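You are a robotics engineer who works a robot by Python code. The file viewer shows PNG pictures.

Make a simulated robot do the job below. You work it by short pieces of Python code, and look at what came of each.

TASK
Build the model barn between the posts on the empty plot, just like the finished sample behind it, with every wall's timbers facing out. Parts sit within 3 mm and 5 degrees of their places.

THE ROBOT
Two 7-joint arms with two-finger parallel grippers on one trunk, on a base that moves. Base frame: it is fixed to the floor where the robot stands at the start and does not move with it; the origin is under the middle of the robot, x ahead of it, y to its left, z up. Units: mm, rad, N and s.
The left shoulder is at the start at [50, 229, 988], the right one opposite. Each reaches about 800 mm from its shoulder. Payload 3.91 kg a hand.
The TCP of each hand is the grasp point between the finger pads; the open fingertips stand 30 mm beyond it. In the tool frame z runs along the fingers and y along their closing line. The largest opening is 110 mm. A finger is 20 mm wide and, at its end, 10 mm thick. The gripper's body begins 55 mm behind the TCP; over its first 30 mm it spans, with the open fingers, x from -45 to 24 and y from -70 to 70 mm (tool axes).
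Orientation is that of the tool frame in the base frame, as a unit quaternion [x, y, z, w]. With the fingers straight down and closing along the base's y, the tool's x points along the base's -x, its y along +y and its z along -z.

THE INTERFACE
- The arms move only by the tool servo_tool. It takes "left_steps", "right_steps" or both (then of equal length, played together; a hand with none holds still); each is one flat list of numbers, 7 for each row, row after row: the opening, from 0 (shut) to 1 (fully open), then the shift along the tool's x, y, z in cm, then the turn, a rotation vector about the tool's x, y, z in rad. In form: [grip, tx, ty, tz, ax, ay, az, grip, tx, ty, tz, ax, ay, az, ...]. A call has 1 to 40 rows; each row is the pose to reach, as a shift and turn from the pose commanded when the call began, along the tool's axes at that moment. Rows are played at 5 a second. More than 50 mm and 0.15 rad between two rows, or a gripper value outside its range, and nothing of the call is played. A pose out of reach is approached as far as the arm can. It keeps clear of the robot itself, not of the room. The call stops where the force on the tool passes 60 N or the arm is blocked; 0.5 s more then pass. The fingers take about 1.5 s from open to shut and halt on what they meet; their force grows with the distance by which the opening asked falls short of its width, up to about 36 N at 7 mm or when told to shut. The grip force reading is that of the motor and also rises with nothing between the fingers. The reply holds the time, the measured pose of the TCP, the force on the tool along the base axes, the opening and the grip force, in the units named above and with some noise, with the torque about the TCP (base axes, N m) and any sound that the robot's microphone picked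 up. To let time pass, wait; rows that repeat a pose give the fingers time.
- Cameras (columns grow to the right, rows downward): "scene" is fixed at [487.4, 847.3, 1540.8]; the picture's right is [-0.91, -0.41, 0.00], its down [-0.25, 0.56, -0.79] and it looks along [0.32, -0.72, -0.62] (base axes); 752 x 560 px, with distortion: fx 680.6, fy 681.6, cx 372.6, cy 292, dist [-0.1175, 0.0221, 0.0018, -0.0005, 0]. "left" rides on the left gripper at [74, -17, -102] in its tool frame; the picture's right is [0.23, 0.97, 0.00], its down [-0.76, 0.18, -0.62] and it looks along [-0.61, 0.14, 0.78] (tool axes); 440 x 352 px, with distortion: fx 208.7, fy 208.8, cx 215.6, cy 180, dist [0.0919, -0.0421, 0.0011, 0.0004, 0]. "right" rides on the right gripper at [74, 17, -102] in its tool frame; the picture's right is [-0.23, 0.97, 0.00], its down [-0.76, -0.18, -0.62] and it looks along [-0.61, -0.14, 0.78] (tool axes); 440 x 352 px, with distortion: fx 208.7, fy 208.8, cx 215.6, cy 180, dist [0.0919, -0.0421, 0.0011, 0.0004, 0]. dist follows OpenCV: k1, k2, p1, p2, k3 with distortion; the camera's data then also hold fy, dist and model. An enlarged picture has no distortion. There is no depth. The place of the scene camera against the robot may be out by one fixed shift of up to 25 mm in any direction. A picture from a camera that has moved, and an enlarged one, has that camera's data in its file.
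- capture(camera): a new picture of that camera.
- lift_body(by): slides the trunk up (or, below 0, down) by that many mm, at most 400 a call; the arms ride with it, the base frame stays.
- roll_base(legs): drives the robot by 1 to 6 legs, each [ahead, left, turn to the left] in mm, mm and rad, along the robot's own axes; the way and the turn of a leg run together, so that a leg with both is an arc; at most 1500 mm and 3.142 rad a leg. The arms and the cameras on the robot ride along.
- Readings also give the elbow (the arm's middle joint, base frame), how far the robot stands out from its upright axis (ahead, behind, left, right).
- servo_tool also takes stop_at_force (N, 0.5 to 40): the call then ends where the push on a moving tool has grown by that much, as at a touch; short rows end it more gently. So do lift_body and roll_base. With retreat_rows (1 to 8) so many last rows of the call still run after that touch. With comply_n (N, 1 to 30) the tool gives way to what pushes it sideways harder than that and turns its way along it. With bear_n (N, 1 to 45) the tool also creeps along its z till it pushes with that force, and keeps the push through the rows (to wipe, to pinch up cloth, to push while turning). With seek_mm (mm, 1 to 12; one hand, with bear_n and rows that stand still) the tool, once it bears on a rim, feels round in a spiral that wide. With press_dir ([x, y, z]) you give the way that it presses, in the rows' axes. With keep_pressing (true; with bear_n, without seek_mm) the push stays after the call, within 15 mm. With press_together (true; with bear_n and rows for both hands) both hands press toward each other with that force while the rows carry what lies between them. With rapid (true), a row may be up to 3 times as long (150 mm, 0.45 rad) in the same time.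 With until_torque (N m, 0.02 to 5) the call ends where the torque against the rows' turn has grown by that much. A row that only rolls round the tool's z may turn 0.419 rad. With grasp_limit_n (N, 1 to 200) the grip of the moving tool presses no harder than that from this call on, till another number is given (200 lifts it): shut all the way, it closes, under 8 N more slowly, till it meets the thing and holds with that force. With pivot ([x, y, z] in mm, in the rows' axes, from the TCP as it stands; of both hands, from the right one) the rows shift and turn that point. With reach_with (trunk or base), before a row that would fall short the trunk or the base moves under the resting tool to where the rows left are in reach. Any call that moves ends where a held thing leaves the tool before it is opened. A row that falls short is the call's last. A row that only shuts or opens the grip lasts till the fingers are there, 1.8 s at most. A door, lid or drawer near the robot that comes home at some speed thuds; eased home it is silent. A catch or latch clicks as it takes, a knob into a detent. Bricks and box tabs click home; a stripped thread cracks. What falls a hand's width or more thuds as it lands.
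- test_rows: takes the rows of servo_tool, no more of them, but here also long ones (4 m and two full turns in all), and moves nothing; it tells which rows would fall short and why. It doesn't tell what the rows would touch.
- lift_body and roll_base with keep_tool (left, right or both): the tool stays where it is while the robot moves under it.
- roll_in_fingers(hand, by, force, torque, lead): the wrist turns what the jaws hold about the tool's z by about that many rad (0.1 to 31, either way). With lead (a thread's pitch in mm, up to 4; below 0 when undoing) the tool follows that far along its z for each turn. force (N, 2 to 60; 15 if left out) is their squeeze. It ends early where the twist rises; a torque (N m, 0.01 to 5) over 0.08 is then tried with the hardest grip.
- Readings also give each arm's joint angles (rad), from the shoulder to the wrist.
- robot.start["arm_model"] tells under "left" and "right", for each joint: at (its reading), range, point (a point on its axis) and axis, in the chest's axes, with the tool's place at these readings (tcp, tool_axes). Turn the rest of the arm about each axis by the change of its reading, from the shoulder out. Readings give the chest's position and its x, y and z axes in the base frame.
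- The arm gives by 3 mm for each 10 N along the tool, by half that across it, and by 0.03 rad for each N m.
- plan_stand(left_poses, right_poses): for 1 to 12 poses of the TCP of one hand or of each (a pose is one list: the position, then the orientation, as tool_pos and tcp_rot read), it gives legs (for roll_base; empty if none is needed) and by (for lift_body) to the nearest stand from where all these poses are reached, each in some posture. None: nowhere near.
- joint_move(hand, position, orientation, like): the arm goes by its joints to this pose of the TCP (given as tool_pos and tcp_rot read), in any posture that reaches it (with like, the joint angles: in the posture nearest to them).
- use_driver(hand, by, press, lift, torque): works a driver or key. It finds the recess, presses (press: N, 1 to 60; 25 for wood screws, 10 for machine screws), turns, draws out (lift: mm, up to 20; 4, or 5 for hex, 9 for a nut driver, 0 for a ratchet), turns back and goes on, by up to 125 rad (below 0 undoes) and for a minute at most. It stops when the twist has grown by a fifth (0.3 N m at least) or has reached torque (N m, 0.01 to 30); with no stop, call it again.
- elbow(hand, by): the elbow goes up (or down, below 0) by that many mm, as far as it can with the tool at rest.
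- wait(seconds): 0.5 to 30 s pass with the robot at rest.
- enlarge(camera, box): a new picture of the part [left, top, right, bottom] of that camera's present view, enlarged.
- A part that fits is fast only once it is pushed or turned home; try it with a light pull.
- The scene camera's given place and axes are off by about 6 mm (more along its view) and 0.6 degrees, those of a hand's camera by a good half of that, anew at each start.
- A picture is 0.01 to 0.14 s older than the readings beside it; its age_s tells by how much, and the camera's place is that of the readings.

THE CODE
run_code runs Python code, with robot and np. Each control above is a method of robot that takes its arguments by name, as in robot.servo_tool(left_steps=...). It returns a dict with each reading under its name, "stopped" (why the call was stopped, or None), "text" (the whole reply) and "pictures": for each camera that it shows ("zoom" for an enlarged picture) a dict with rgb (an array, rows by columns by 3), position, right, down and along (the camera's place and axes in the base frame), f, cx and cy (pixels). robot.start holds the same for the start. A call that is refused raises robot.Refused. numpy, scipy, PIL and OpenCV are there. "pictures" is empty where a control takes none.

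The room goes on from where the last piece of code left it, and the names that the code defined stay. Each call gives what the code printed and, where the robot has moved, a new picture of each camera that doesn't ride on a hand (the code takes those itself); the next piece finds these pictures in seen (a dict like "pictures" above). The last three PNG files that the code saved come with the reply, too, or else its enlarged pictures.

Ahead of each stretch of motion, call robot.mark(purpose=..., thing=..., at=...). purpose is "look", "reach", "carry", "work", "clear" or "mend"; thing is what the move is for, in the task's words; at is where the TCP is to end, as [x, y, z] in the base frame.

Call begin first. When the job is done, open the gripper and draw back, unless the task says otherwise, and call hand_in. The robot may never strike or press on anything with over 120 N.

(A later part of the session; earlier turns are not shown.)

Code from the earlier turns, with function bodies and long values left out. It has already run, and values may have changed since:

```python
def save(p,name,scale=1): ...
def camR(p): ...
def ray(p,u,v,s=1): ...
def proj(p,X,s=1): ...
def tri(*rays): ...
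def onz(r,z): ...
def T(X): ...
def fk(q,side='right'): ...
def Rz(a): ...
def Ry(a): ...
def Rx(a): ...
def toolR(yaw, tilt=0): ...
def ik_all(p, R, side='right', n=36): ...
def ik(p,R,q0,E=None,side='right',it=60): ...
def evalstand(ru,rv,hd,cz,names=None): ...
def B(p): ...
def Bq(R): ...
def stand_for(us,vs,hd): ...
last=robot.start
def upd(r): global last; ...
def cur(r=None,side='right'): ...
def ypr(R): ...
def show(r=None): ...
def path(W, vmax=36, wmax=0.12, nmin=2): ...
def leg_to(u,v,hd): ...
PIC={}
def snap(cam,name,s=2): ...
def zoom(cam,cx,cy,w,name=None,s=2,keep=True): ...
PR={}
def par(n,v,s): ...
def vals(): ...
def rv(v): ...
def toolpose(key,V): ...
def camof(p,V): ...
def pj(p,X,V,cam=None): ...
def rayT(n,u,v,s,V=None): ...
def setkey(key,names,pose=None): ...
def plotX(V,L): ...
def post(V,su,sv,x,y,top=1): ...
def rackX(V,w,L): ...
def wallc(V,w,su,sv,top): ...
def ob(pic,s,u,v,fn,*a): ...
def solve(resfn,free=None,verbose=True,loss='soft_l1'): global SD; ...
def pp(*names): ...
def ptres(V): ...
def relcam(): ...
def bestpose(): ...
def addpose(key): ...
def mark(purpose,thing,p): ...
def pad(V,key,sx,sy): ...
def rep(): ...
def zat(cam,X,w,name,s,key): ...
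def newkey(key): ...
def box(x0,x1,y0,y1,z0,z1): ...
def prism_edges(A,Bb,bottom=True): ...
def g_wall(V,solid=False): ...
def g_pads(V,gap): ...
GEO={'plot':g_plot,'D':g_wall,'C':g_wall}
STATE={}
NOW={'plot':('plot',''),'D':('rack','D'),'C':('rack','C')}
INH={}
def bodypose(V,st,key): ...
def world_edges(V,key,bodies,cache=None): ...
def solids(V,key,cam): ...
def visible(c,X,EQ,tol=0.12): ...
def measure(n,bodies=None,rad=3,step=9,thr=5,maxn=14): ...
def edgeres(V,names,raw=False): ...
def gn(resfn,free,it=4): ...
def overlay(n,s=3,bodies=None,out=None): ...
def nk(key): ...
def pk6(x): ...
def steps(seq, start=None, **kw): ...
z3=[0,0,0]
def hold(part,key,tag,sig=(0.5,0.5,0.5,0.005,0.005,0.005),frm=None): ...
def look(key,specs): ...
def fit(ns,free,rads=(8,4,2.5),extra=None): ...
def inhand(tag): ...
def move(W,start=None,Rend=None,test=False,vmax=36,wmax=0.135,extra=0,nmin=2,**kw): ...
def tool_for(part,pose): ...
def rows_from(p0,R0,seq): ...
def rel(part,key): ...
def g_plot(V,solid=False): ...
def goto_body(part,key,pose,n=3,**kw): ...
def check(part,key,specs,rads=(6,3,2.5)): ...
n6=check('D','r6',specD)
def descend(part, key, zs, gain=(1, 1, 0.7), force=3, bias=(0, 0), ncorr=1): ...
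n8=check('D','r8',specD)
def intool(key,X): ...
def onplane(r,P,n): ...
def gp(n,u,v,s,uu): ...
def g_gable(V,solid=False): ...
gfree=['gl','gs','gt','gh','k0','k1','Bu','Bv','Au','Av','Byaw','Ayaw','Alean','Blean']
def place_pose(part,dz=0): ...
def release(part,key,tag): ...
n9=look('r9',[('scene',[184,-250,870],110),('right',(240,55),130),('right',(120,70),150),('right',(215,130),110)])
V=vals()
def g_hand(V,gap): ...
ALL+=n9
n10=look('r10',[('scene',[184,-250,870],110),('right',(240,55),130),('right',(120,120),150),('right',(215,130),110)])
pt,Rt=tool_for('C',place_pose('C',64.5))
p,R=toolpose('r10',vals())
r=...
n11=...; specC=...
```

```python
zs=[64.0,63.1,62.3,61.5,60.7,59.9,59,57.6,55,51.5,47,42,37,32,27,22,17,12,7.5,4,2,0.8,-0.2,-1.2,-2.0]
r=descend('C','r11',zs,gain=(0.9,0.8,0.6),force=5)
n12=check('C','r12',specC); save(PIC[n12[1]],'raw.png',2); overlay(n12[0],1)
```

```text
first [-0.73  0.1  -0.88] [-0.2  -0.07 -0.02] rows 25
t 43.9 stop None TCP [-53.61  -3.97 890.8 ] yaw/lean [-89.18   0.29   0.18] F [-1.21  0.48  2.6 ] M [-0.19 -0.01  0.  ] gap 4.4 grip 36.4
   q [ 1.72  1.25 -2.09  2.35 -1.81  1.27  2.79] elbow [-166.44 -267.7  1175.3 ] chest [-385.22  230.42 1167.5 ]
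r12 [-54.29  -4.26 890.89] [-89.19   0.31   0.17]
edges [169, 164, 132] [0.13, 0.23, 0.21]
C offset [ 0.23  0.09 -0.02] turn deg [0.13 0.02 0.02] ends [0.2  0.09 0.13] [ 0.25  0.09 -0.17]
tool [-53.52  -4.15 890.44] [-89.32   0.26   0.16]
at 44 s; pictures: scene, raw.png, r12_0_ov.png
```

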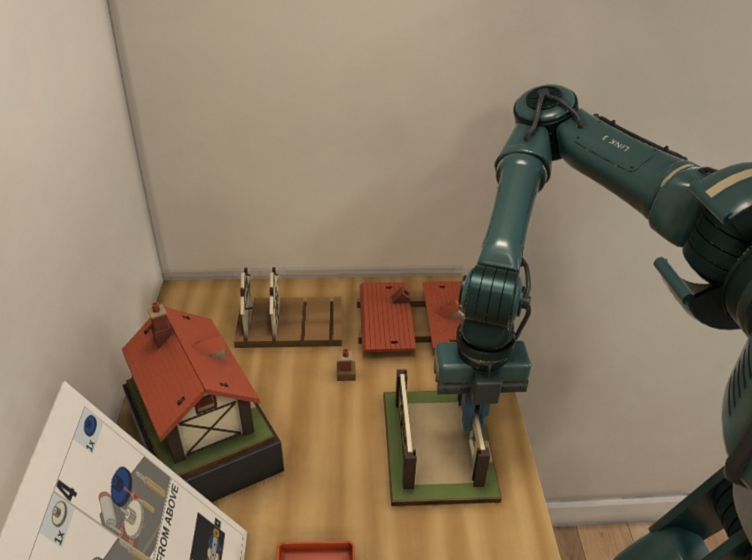

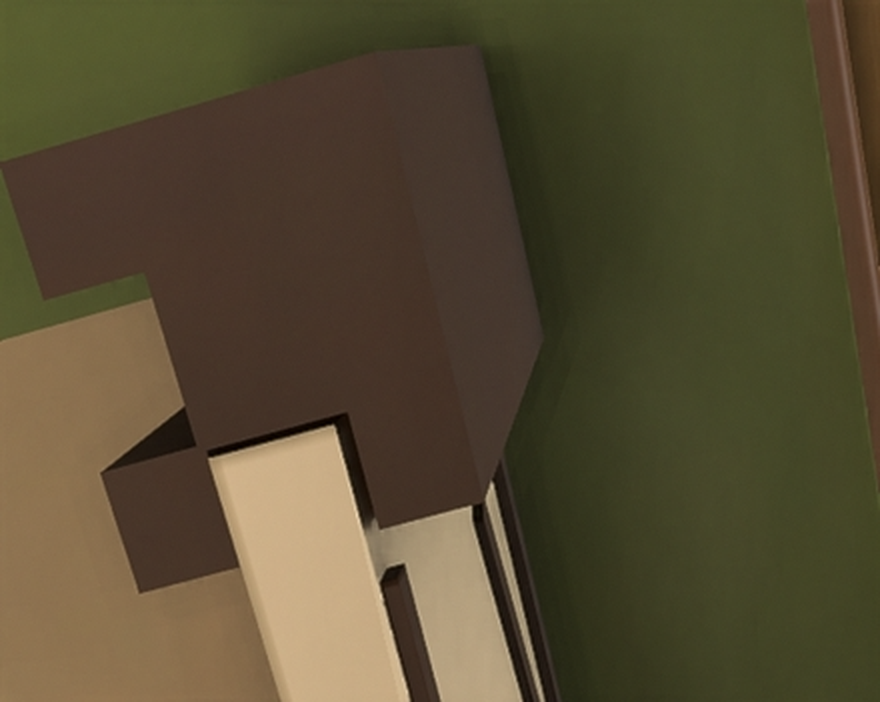

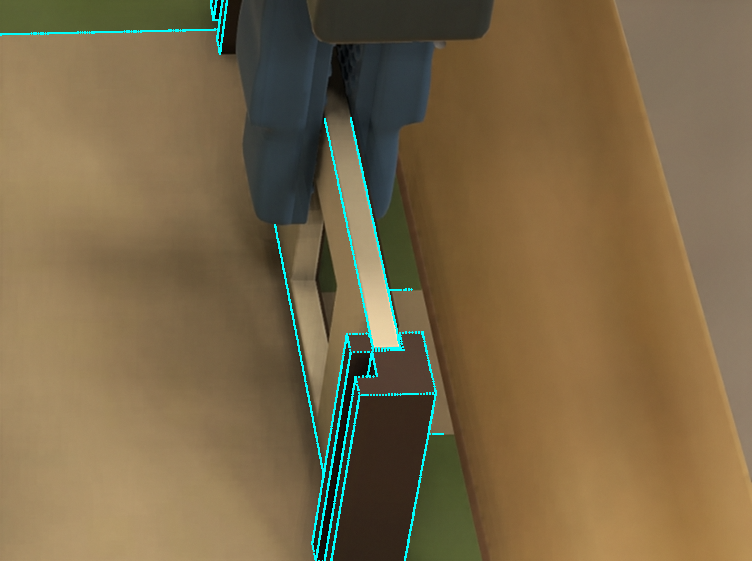

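```python
p,R=toolpose('r12',vals()); V=vals()
mark('clear','front wall with the door',[p[0],p[1],935])
r=steps([(20,z3,z3)]); release('C','r12','fC')
mark('reach','right gable with two windows',[V['Bu'],V['Bv'],909.7])
r=move([[p[0],p[1],925,-89.4,0,20],[-30,-32,955,-89.4,0,20],[V['Bu']-48,V['Bv']+5,972,-89.35,0,22]],start=(p,R),vmax=38)
if r:
    d=Rz(-6.2)@np.array([48,-5,0]); r=upd(robot.roll_base(legs=[[float(d[0]),float(d[1]),0.0]])); show()
    newkey('r13'); STATE['r13']=dict(NOW)
    n13=look('r13',[('right',(195,70),110),('right',(200,140),110),('right',(130,110),150)])
    fit(n13,nk('r13'),rads=(10,5,2.5)); p,R=toolpose('r13',vals()); print(p,ypr(R)); overlay(n13[0],3); overlay(n13[1],3); overlay(n13[2],3)
```

```text
t 44.5 stop None TCP [-53.79  -3.66 889.2 ] yaw/lean [-89.85   0.23   0.28] F [-0.58 -0.05  0.5 ] M [-0.02  0.01 -0.02] gap 20.6 grip 0.1
   q [ 1.71  1.24 -2.09  2.35 -1.81  1.27  2.81] elbow [-166.44 -267.7  1175.3 ] chest [-385.08  230.24 1167.4 ]
13 rows: every row is in reach
t 47.6 stop None TCP [ 181.44 -256.13  969.6 ] yaw/lean [-89.6   -0.1   -0.06] F [0.58 0.05 0.5 ] M [-0.01 -0.   -0.03] gap 21.5 grip 0.0
   q [ 1.76  1.06 -1.94  0.97 -1.38  1.46  1.55] elbow [-118.91 -234.58 1188.1 ] chest [-384.14  229.45 1165.1 ]
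t 48.9 stop None TCP [ 230.28 -260.48  970.  ] yaw/lean [-89.6   -0.19  -0.12] F [-0.63  0.75 -0.5 ] M [-0.01  0.04 -0.02] gap 21.5 grip 0.1
   q [ 1.76  1.06 -1.94  0.98 -1.38  1.46  1.55] elbow [ -67.37 -240.92 1190.7 ] chest [-336.34  225.94 1163.6 ]
r13 [ 229.22 -261.25  970.03] [-89.62  -0.14  -0.09]
edges [110, 127, 92] [0.29, 0.25, 0.26]
[ 229.58 -262.13  969.97] [-89.69  -0.09  -0.08]
at 49 s; pictures: scene, r13_0_ov.png, r13_1_ov.png, r13_2_ov.png
```

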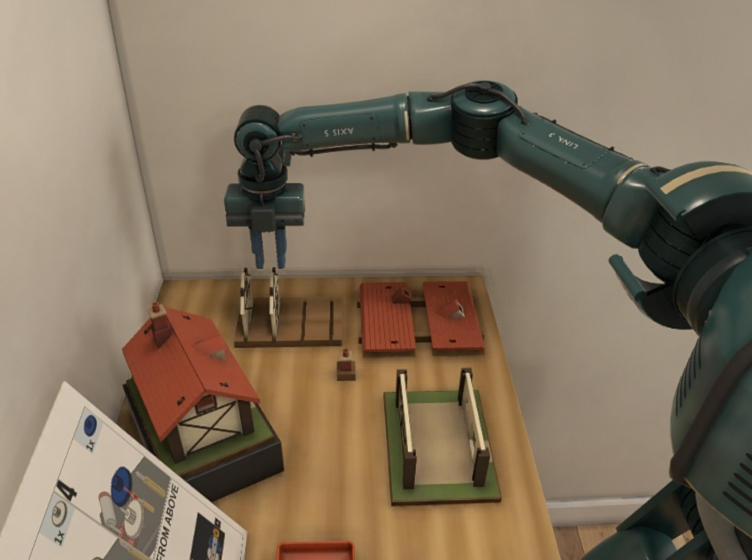

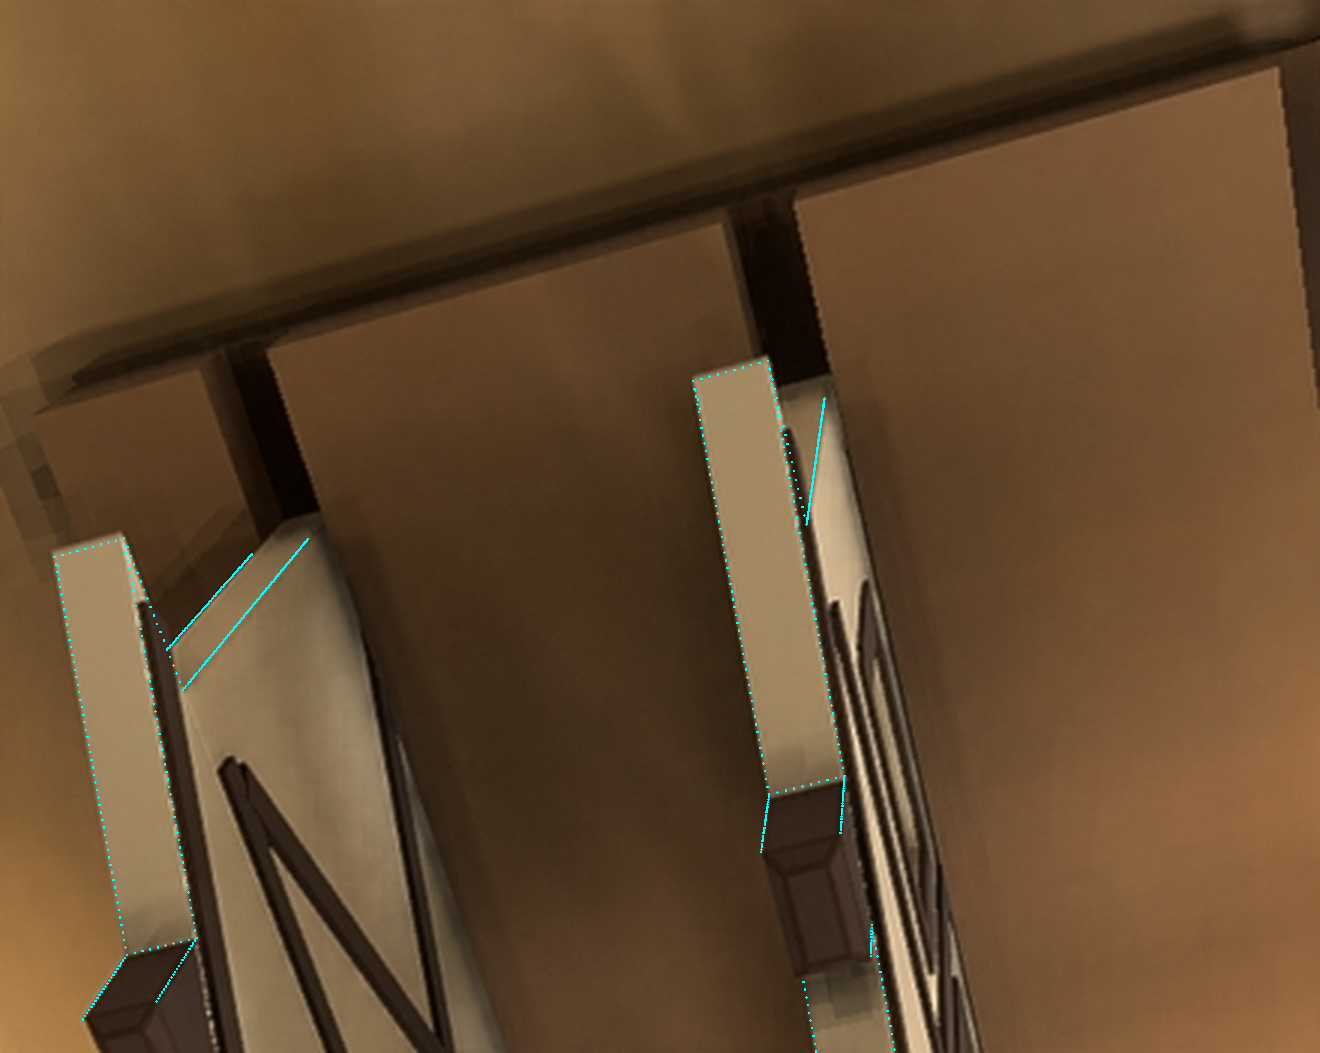

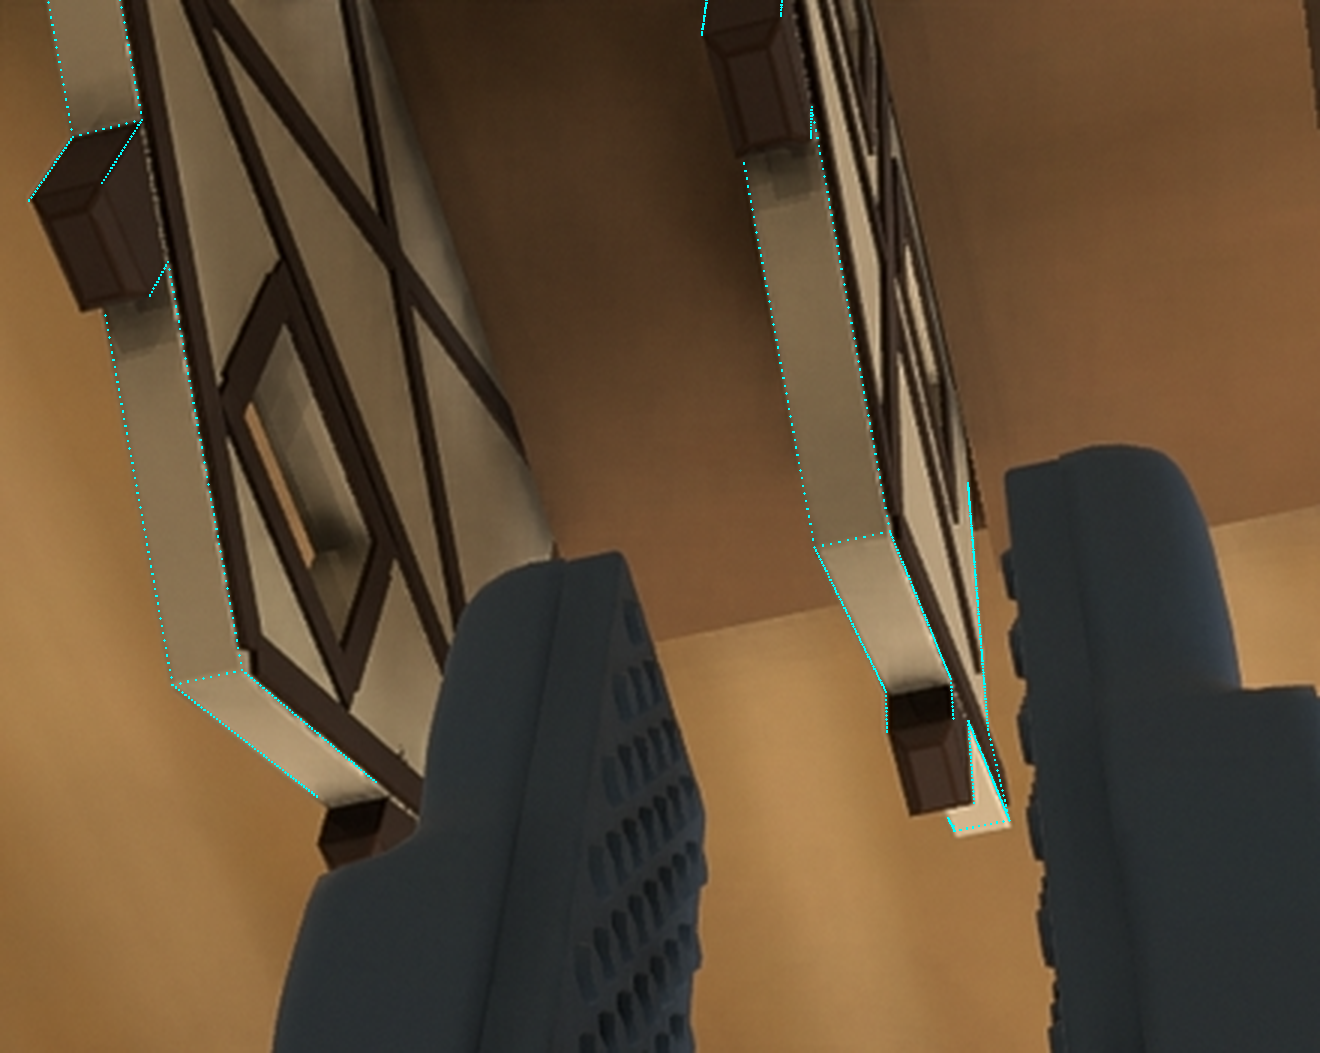

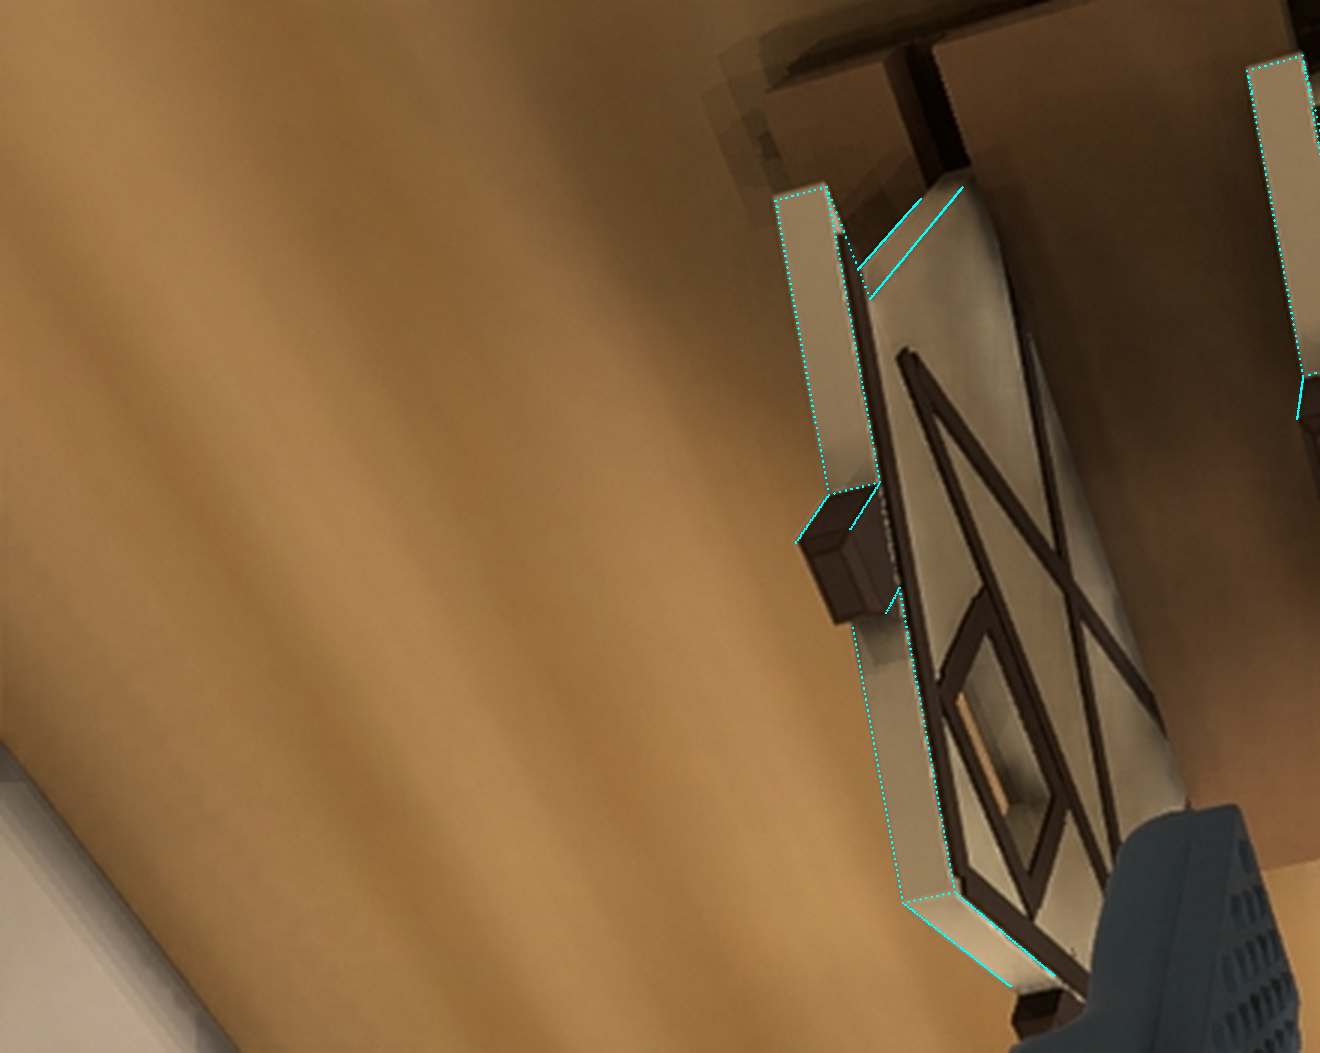

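```python
PR['gt'][0]=PR['gt'][1]=52.1
gp_=['rack2','r1rack','r2g','r3g','r9_0','r9_2']+n13
fit(gp_,gfree+nk('r13'),rads=(4,2.5,2)); pp(*gfree)
ALL+=n11+n13
for it in range(1):
    [measure(n,rad=2) for n in ALL]; gn(lambda V:np.r_[edgeres(V,ALL),ptres(V)*0.5],[k for k in PR if not k.startswith(('nr7','nr10','nr12'))],it=2)
rep(); pp(*gfree)
V=vals(); p,R=toolpose('r13',V); print(p,ypr(R))
r=move([[V['Bu'],V['Bv'],V['rz']+85,-90+V['Byaw'],0,14]],start=(p,R),vmax=20)
newkey('r14'); STATE['r14']=dict(NOW)
n14=look('r14',[('scene',[229,-250,885],110),('right',(205,90),110),('right',(110,130),150)])
fit(n14,nk('r14')); V=vals(); p,R=toolpose('r14',V); print(p,ypr(R),'wall-tool',rackX(V,'B',[0,0,85])[0]-p); overlay(n14[0],1);overlay(n14[1],2)
```

```text
edges [392, 146, 196, 69, 178, 98, 108, 127, 91] [0.18, 0.31, 0.53, 0.34, 0.16, 0.19, 0.29, 0.26, 0.27]
gl=41.68±0.02  gs=59.91±0.03  gt=52.01±0.03  gh=100.38±0.03  k0=22.23±0.03  k1=29.99±0.02  Bu=229.42±0.02  Bv=-261.83±0.02  Au=274.50±0.04  Av=-261.24±0.02  Byaw=0.68±0.01  Ayaw=0.70±0.02  Alean=-0.03±0.03  Blean=-0.03±0.02
scx=-1.94±0.66  scy=-1.56±0.62  scz=9.67±0.76  scrx=-0.0054±0.0002  scry=0.0125±0.0001  scrz=0.0006±0.0009
hcx=2.41±0.15  hcy=0.26±0.11  hcz=-1.13±0.47  hcrx=-0.0015±0.0004  hcry=0.0038±0.0004  hcrz=-0.0018±0.0009
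pu=-8.63±0.21  pv=-4.08±0.21  pz=828.20±0.48  pyaw=0.60±0.05  a=45.08±0.04  b=70.13±0.06  h=7.00±0.01  g=2.80±0.01  H=62.05±0.06
wt=2.53±0.00  wl=66.73±0.06  wh=59.70±0.08  rz=824.83±0.48  fx=9.62±0.10  fy0=0.94±0.08  fz=30.71±0.46
Du=139.20±0.21  Dv=-262.59±0.22  Dyaw=0.60±0.05  Dlean=-0.01±0.03  Cu=184.28±0.22  Cv=-262.13±0.23  Cyaw=0.61±0.05  Clean=0.00±0.02
gl=41.56±0.05  gs=59.76±0.09  gt=51.92±0.05  gh=100.21±0.12  k0=22.18±0.04  k1=29.91±0.03  Bu=229.40±0.24  Bv=-261.66±0.24  Au=274.48±0.26  Av=-261.17±0.26  Byaw=0.66±0.05  Ayaw=0.66±0.05  Alean=-0.09±0.03  Blean=-0.04±0.02
[ 229.52 -261.95  970.02] [-89.63  -0.12  -0.04]
6 rows: every row is in reach
t 50.7 stop None TCP [ 229.25 -260.53  909.2 ] yaw/lean [-89.34   0.1    0.06] F [-0.63  0.08  0.4 ] M [ 0.01  0.02 -0.02] gap 14.3 grip 0.0
   q [ 1.62  1.04 -1.94  0.94 -1.36  1.33  1.54] elbow [ -61.55 -232.86 1166.2 ] chest [-336.29  225.8  1164.8 ]
r14 [ 229.24 -260.99  909.18] [-89.38   0.1    0.01]
edges [221, 60, 83] [0.24, 0.23, 0.23]
[ 229.92 -261.31  909.32] [-89.36  -0.     0.03] wall-tool [-0.58 -0.36  0.52]
at 51 s; pictures: scene, r14_0_ov.png, r14_1_ov.png
```

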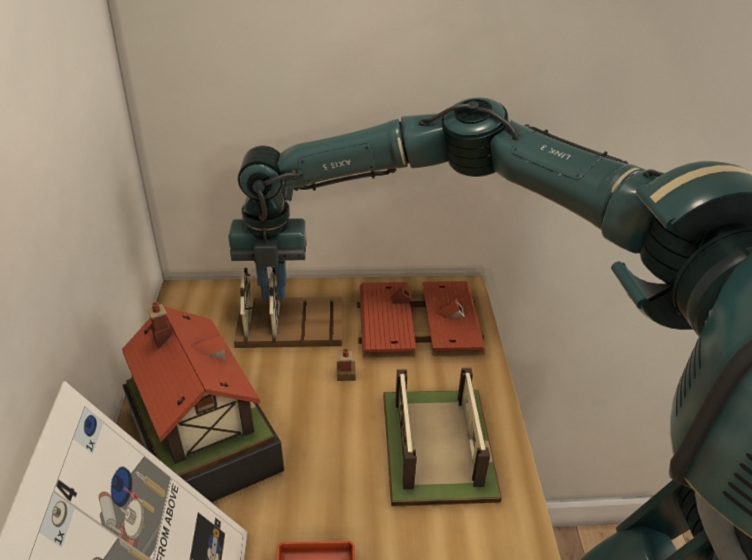

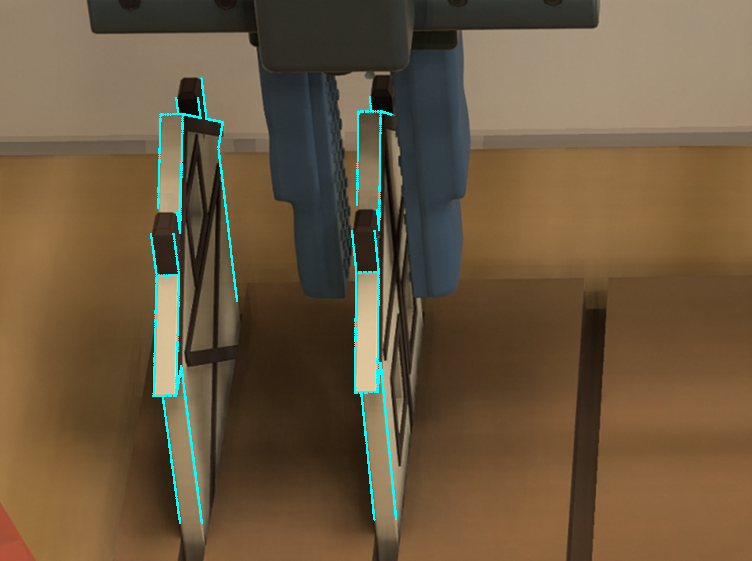

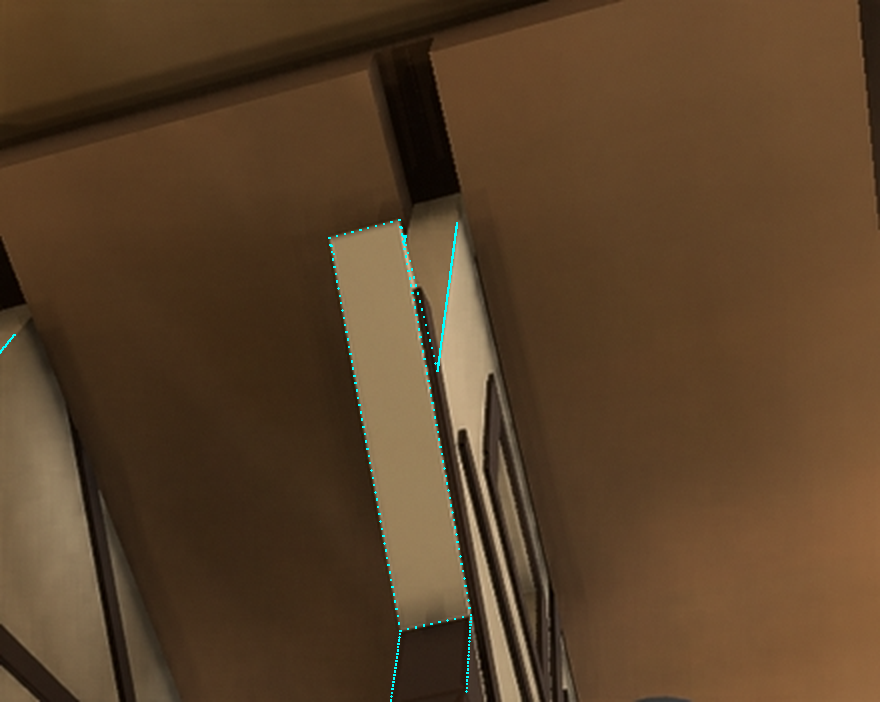

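```python
steps([(9,[-0.5,0,0],z3),(0,[-0.5,0,0],z3),(0,[-0.5,0,0],z3)])
newkey('r15'); STATE['r15']=dict(NOW)
n15=look('r15',[('scene',[229,-250,885],110),('right',(205,90),110),('right',(110,130),150)])
fit(n15,nk('r15')); hold('B','r15','hB',sig=(.5,.5,.4,.005,.005,.005))
fit(n15,nk('r15')+pk6('hB'),rads=(3,2.5)); print(inhand('hB')[0]); print(inhand('hB')[1]*1000)
assert 3.5<last['right_finger_gap']<6
pt,Rt=tool_for('B',place_pose('B',64.8)); print(pt,ypr(Rt)); p,R=toolpose('r15',vals())
mark('carry','right gable with two windows',tool_for('B',place_pose('B',0))[0])
r=move([[p[0],p[1],945,-89.35,0,0],[190,-238,987,-79,0,0],[70,-128,1000,-28,0,0],[pt[0]+4,pt[1]-3,992,-2,0,0],[*pt,0.6,0,0]],start=(p,R),Rend=Rt,vmax=32,extra=1)
if r:
    specB=[('scene',[-8,-74,905],110),('right',(205,80),90),('right',(130,110),150)]
    n16=check('B','r16',specB,rads=(10,5,2.5)); fit(n16,nk('r16')+pk6('hB')+pk6('fC'),rads=(3,2.5)); rel('B','r16'); rel('C','r16'); print(inhand('hB')[0])
    overlay(n16[0],2); overlay(n16[1],2); overlay(n16[2],2)
```

```text
t 51.9 stop None TCP [ 229.93 -261.87  910.  ] yaw/lean [-89.34  -0.    -0.  ] F [-0.32  0.27  0.6 ] M [ 0.02 -0.03  0.  ] gap 4.3 grip 35.8
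   q [ 1.63  1.05 -1.94  0.95 -1.36  1.33  1.54] elbow [ -61.45 -234.02 1166.1 ] chest [-336.29  225.8  1164.8 ]
r15 [ 229.05 -261.39  909.8 ] [-89.39  -0.03   0.01]
edges [199, 62, 81] [0.52, 0.13, 0.35]
edges [202, 61, 80] [0.24, 0.16, 0.37]
[ 0.45 -0.05 84.69]
[[    1.49 -1000.       0.05]
 [-1000.      -1.49     1.18]
 [   -1.18    -0.05 -1000.  ]]
[ -8.35 -74.16 979.79] [ 0.68 -0.    0.07]
18 rows: every row is in reach
t 55.6 stop None TCP [ -8.82 -73.88 980.1 ] yaw/lean [ 0.96 -0.   -0.  ] F [ 0.62  0.36 -1.1 ] M [-0.    0.02 -0.03] gap 4.3 grip 35.9
   q [ 1.83  1.55 -1.8   2.38 -1.55  1.59  0.91] elbow [-204.43 -302.02 1168.2 ] chest [-336.2   225.76 1164.8 ]
r16 [ -8.32 -74.1  980.35] [0.96 0.01 0.08]
edges [412, 186, 165] [0.41, 0.35, 0.69]
B offset [ 1.39 -0.36 66.39] turn deg [ 0.33 -0.09  0.05] ends [ 1.39 -0.39 66.32] [ 1.38 -0.33 66.46]
tool [ -7.09 -75.   981.37] [ 0.73 -0.09 -0.27]
edges [412, 188, 232] [0.33, 0.14, 0.17]
B offset [ 1.26 -0.   66.89] turn deg [ 0.16 -0.01 -0.36] ends [ 1.26  0.26 66.88] [ 1.26 -0.26 66.9 ]
C offset [ 0.32 -0.05 -0.06] turn deg [-0.   -0.49 -0.06] ends [ 0.39 -0.05 -0.06] [ 0.25 -0.05 -0.05]
[ 0.2  -0.2  85.22]
at 56 s; pictures: scene, r16_0_ov.png, r16_1_ov.png, r16_2_ov.png
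```

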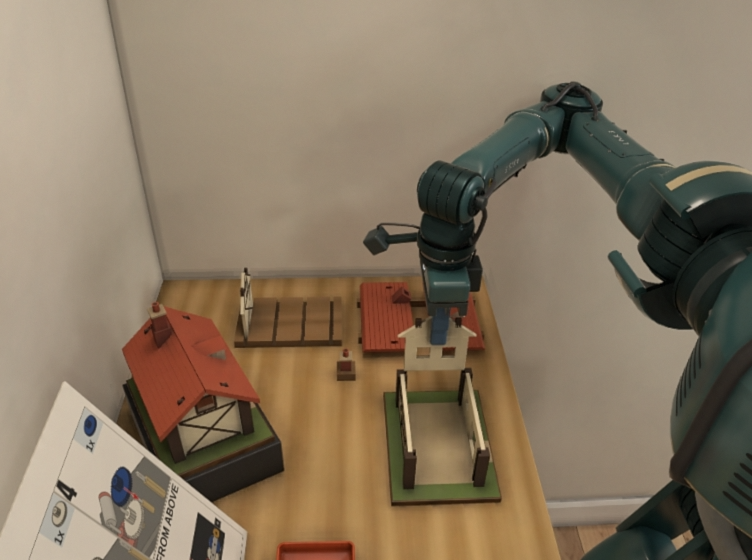

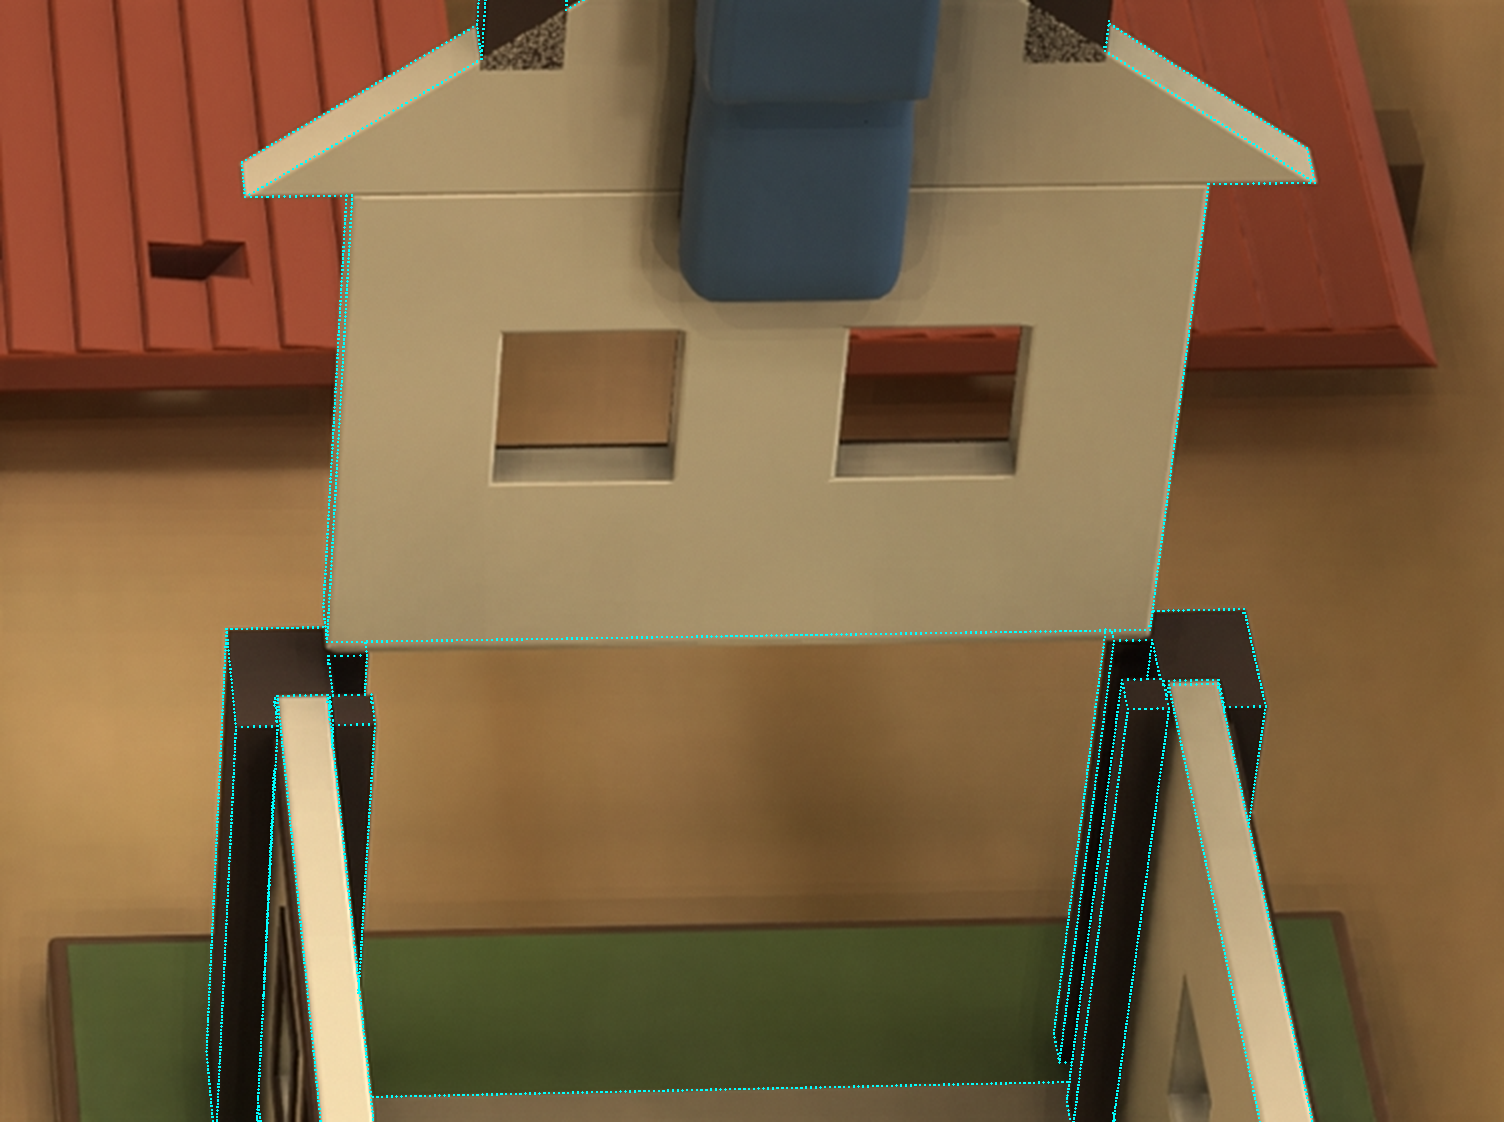

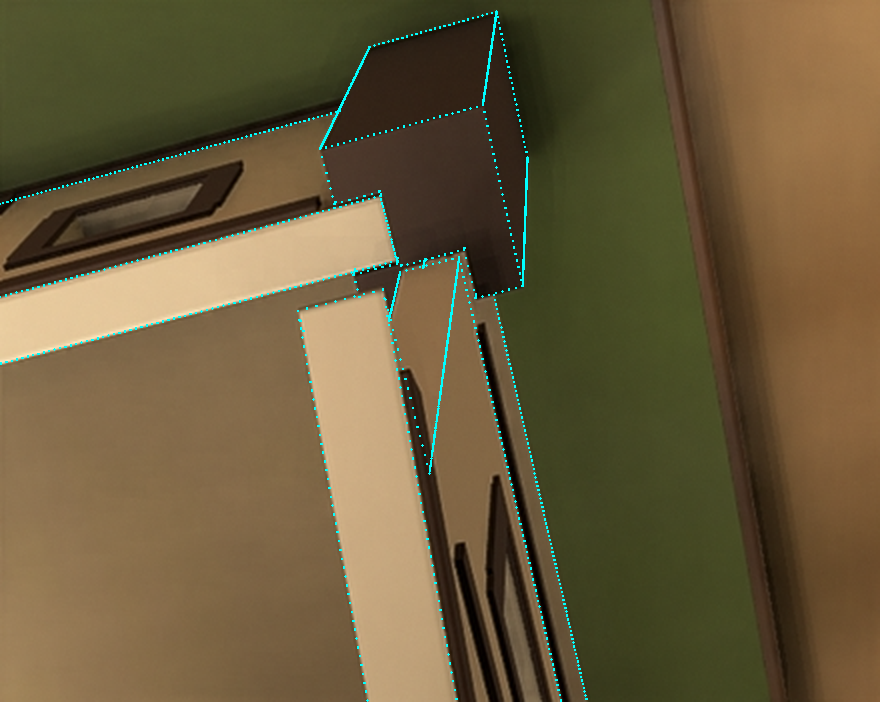

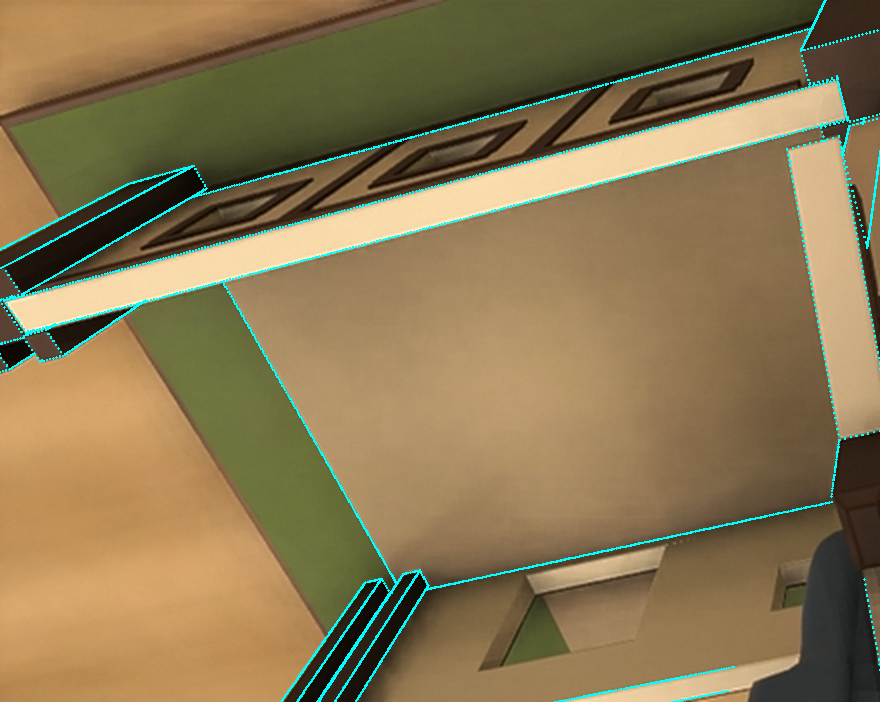

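```python
g_gable0=g_gable
def g_gable(V,solid=False):
    E=g_gable0(V,solid)
    if solid: return E
    return E[~((np.abs(E[:,0,2])<1e-6)&(np.abs(E[:,1,2])<1e-6))]
GEO['A']=GEO['B']=g_gable
for n in ALL: measure(n,rad=2)
for k in nk('r16'): PR[k][2]*=1.3
for it in range(3):
    fit(n16,nk('r16')+pk6('hB')+pk6('fC')+pk6('fD'),rads=(3,2)); rel('B','r16'); print(inhand('hB')[0],inhand('hB')[1].ravel()*1000); p,R=toolpose('r16',vals()); print(p,ypr(R))
rel('C','r16');rel('D','r16');
overlay(n16[0],2)
```

```text
edges [399, 171, 232] [0.28, 0.12, 0.13]
B offset [ 1.22 -0.1  66.96] turn deg [ 0.05  0.05 -0.35] ends [ 1.22  0.16 66.99] [ 1.22 -0.35 66.92]
[ 0.12 -0.1  85.23] [    2.18 -1000.       1.08 -1000.      -2.18     0.01    -0.01    -1.08 -1000.  ]
[ -6.81 -74.47 982.48] [ 0.37 -0.01 -0.05]
edges [397, 171, 231] [0.28, 0.12, 0.13]
B offset [ 1.22 -0.1  66.95] turn deg [ 0.05  0.05 -0.35] ends [ 1.22  0.16 66.99] [ 1.22 -0.35 66.92]
[ 0.12 -0.1  85.22] [    2.18 -1000.       1.1  -1000.      -2.18     0.02    -0.02    -1.1  -1000.  ]
[ -6.81 -74.47 982.48] [ 0.37 -0.01 -0.05]
edges [398, 171, 231] [0.28, 0.12, 0.13]
B offset [ 1.22 -0.1  66.95] turn deg [ 0.05  0.05 -0.35] ends [ 1.22  0.16 66.99] [ 1.22 -0.35 66.92]
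[ 0.12 -0.1  85.22] [    2.18 -1000.       1.1  -1000.      -2.18     0.02    -0.02    -1.1  -1000.  ]
[ -6.81 -74.47 982.48] [ 0.37 -0.01 -0.05]
C offset [ 0.33 -0.05 -0.07] turn deg [-0.   -0.5  -0.06] ends [ 0.39 -0.05 -0.07] [ 0.26 -0.05 -0.07]
D offset [-0.17 -0.32  0.49] turn deg [ 0.01  0.25 -0.03] ends [-0.21 -0.32  0.48] [-0.13 -0.32  0.51]
at 56 s; pictures: r16_0_ov.png
```

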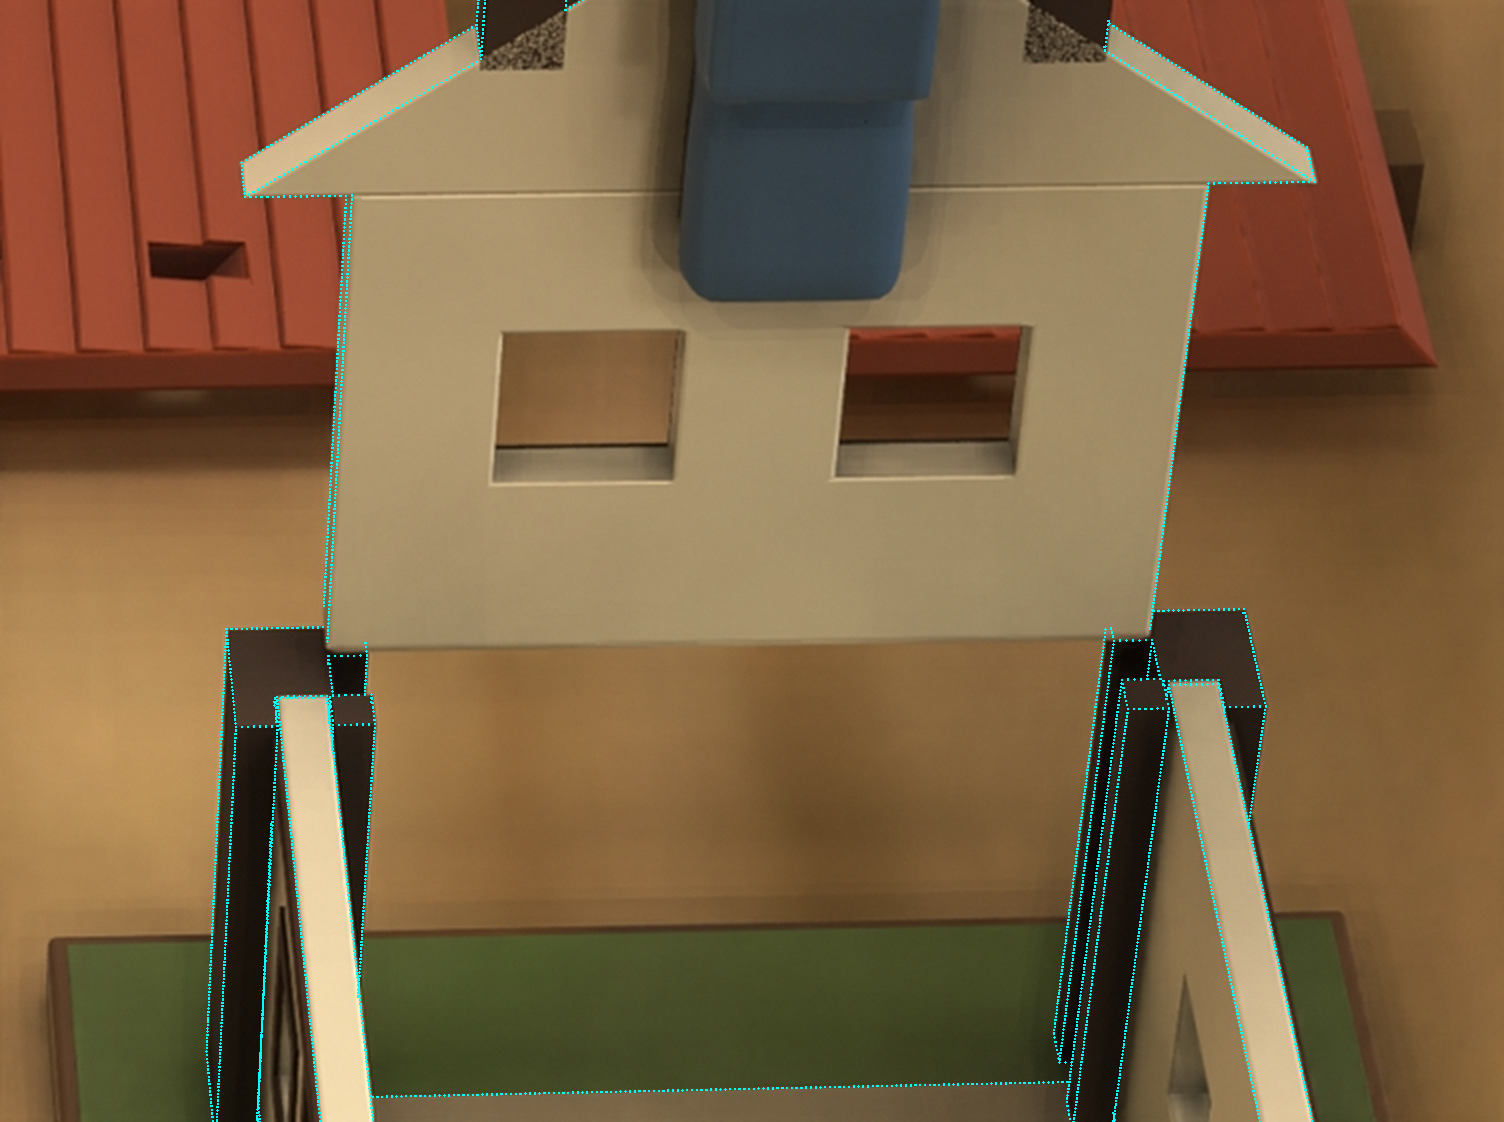

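```python
zs=[65.6,64.2,63.1,62.3,61.5,60.7,59.9,59,57.6,55,51.5,47,42,37,32,27,22,17,12,7.5,4,2,0.8,-0.2,-1.2,-2.0]
r=descend('B','r16',zs,gain=(0.9,0.8,0.7),force=5,ncorr=2)
specB=[('scene',[-8,-74,890],110),('right',(205,80),90),('right',(130,110),150)]
n17=check('B','r17',specB); save(PIC[n17[1]],'raw.png',2); overlay(n17[0],2)
```

```text
first [-1.15  0.12 -2.75] [-0.04 -0.04  0.25] rows 26
t 61.0 stop stopped in row 25 (right hand): the force on the tool changed by as much as was asked; the commanded pose now lies on the row's line, as far along as the tool got TCP [ -8.87 -73.08 916.7 ] yaw/lean [ 0.82 -0.   -0.  ] F [0.98 0.86 0.8 ] M [ 0.    0.   -0.01] gap 4.3 grip 35.4
   q [ 1.66  1.54 -1.9   2.36 -1.74  1.4   0.93] elbow [-194.51 -300.63 1160.1 ] chest [-336.29  225.8  1164.7 ]
   ! stopped in row 25 (right hand): the force on the tool changed by as much as was asked; the commanded pose now lies on the row's line, as far along as the tool got
r17 [ -8.99 -73.94 916.14] [0.84 0.   0.06]
edges [309, 172, 125] [0.24, 0.23, 0.15]
B offset [-0.48  0.09  0.44] turn deg [-0.09  0.03  0.11] ends [-0.48  0.02  0.46] [-0.48  0.17  0.42]
tool [ -8.55 -74.09 915.96] [ 0.83 -0.04  0.09]
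at 61 s; pictures: scene, raw.png, r17_0_ov.png
```

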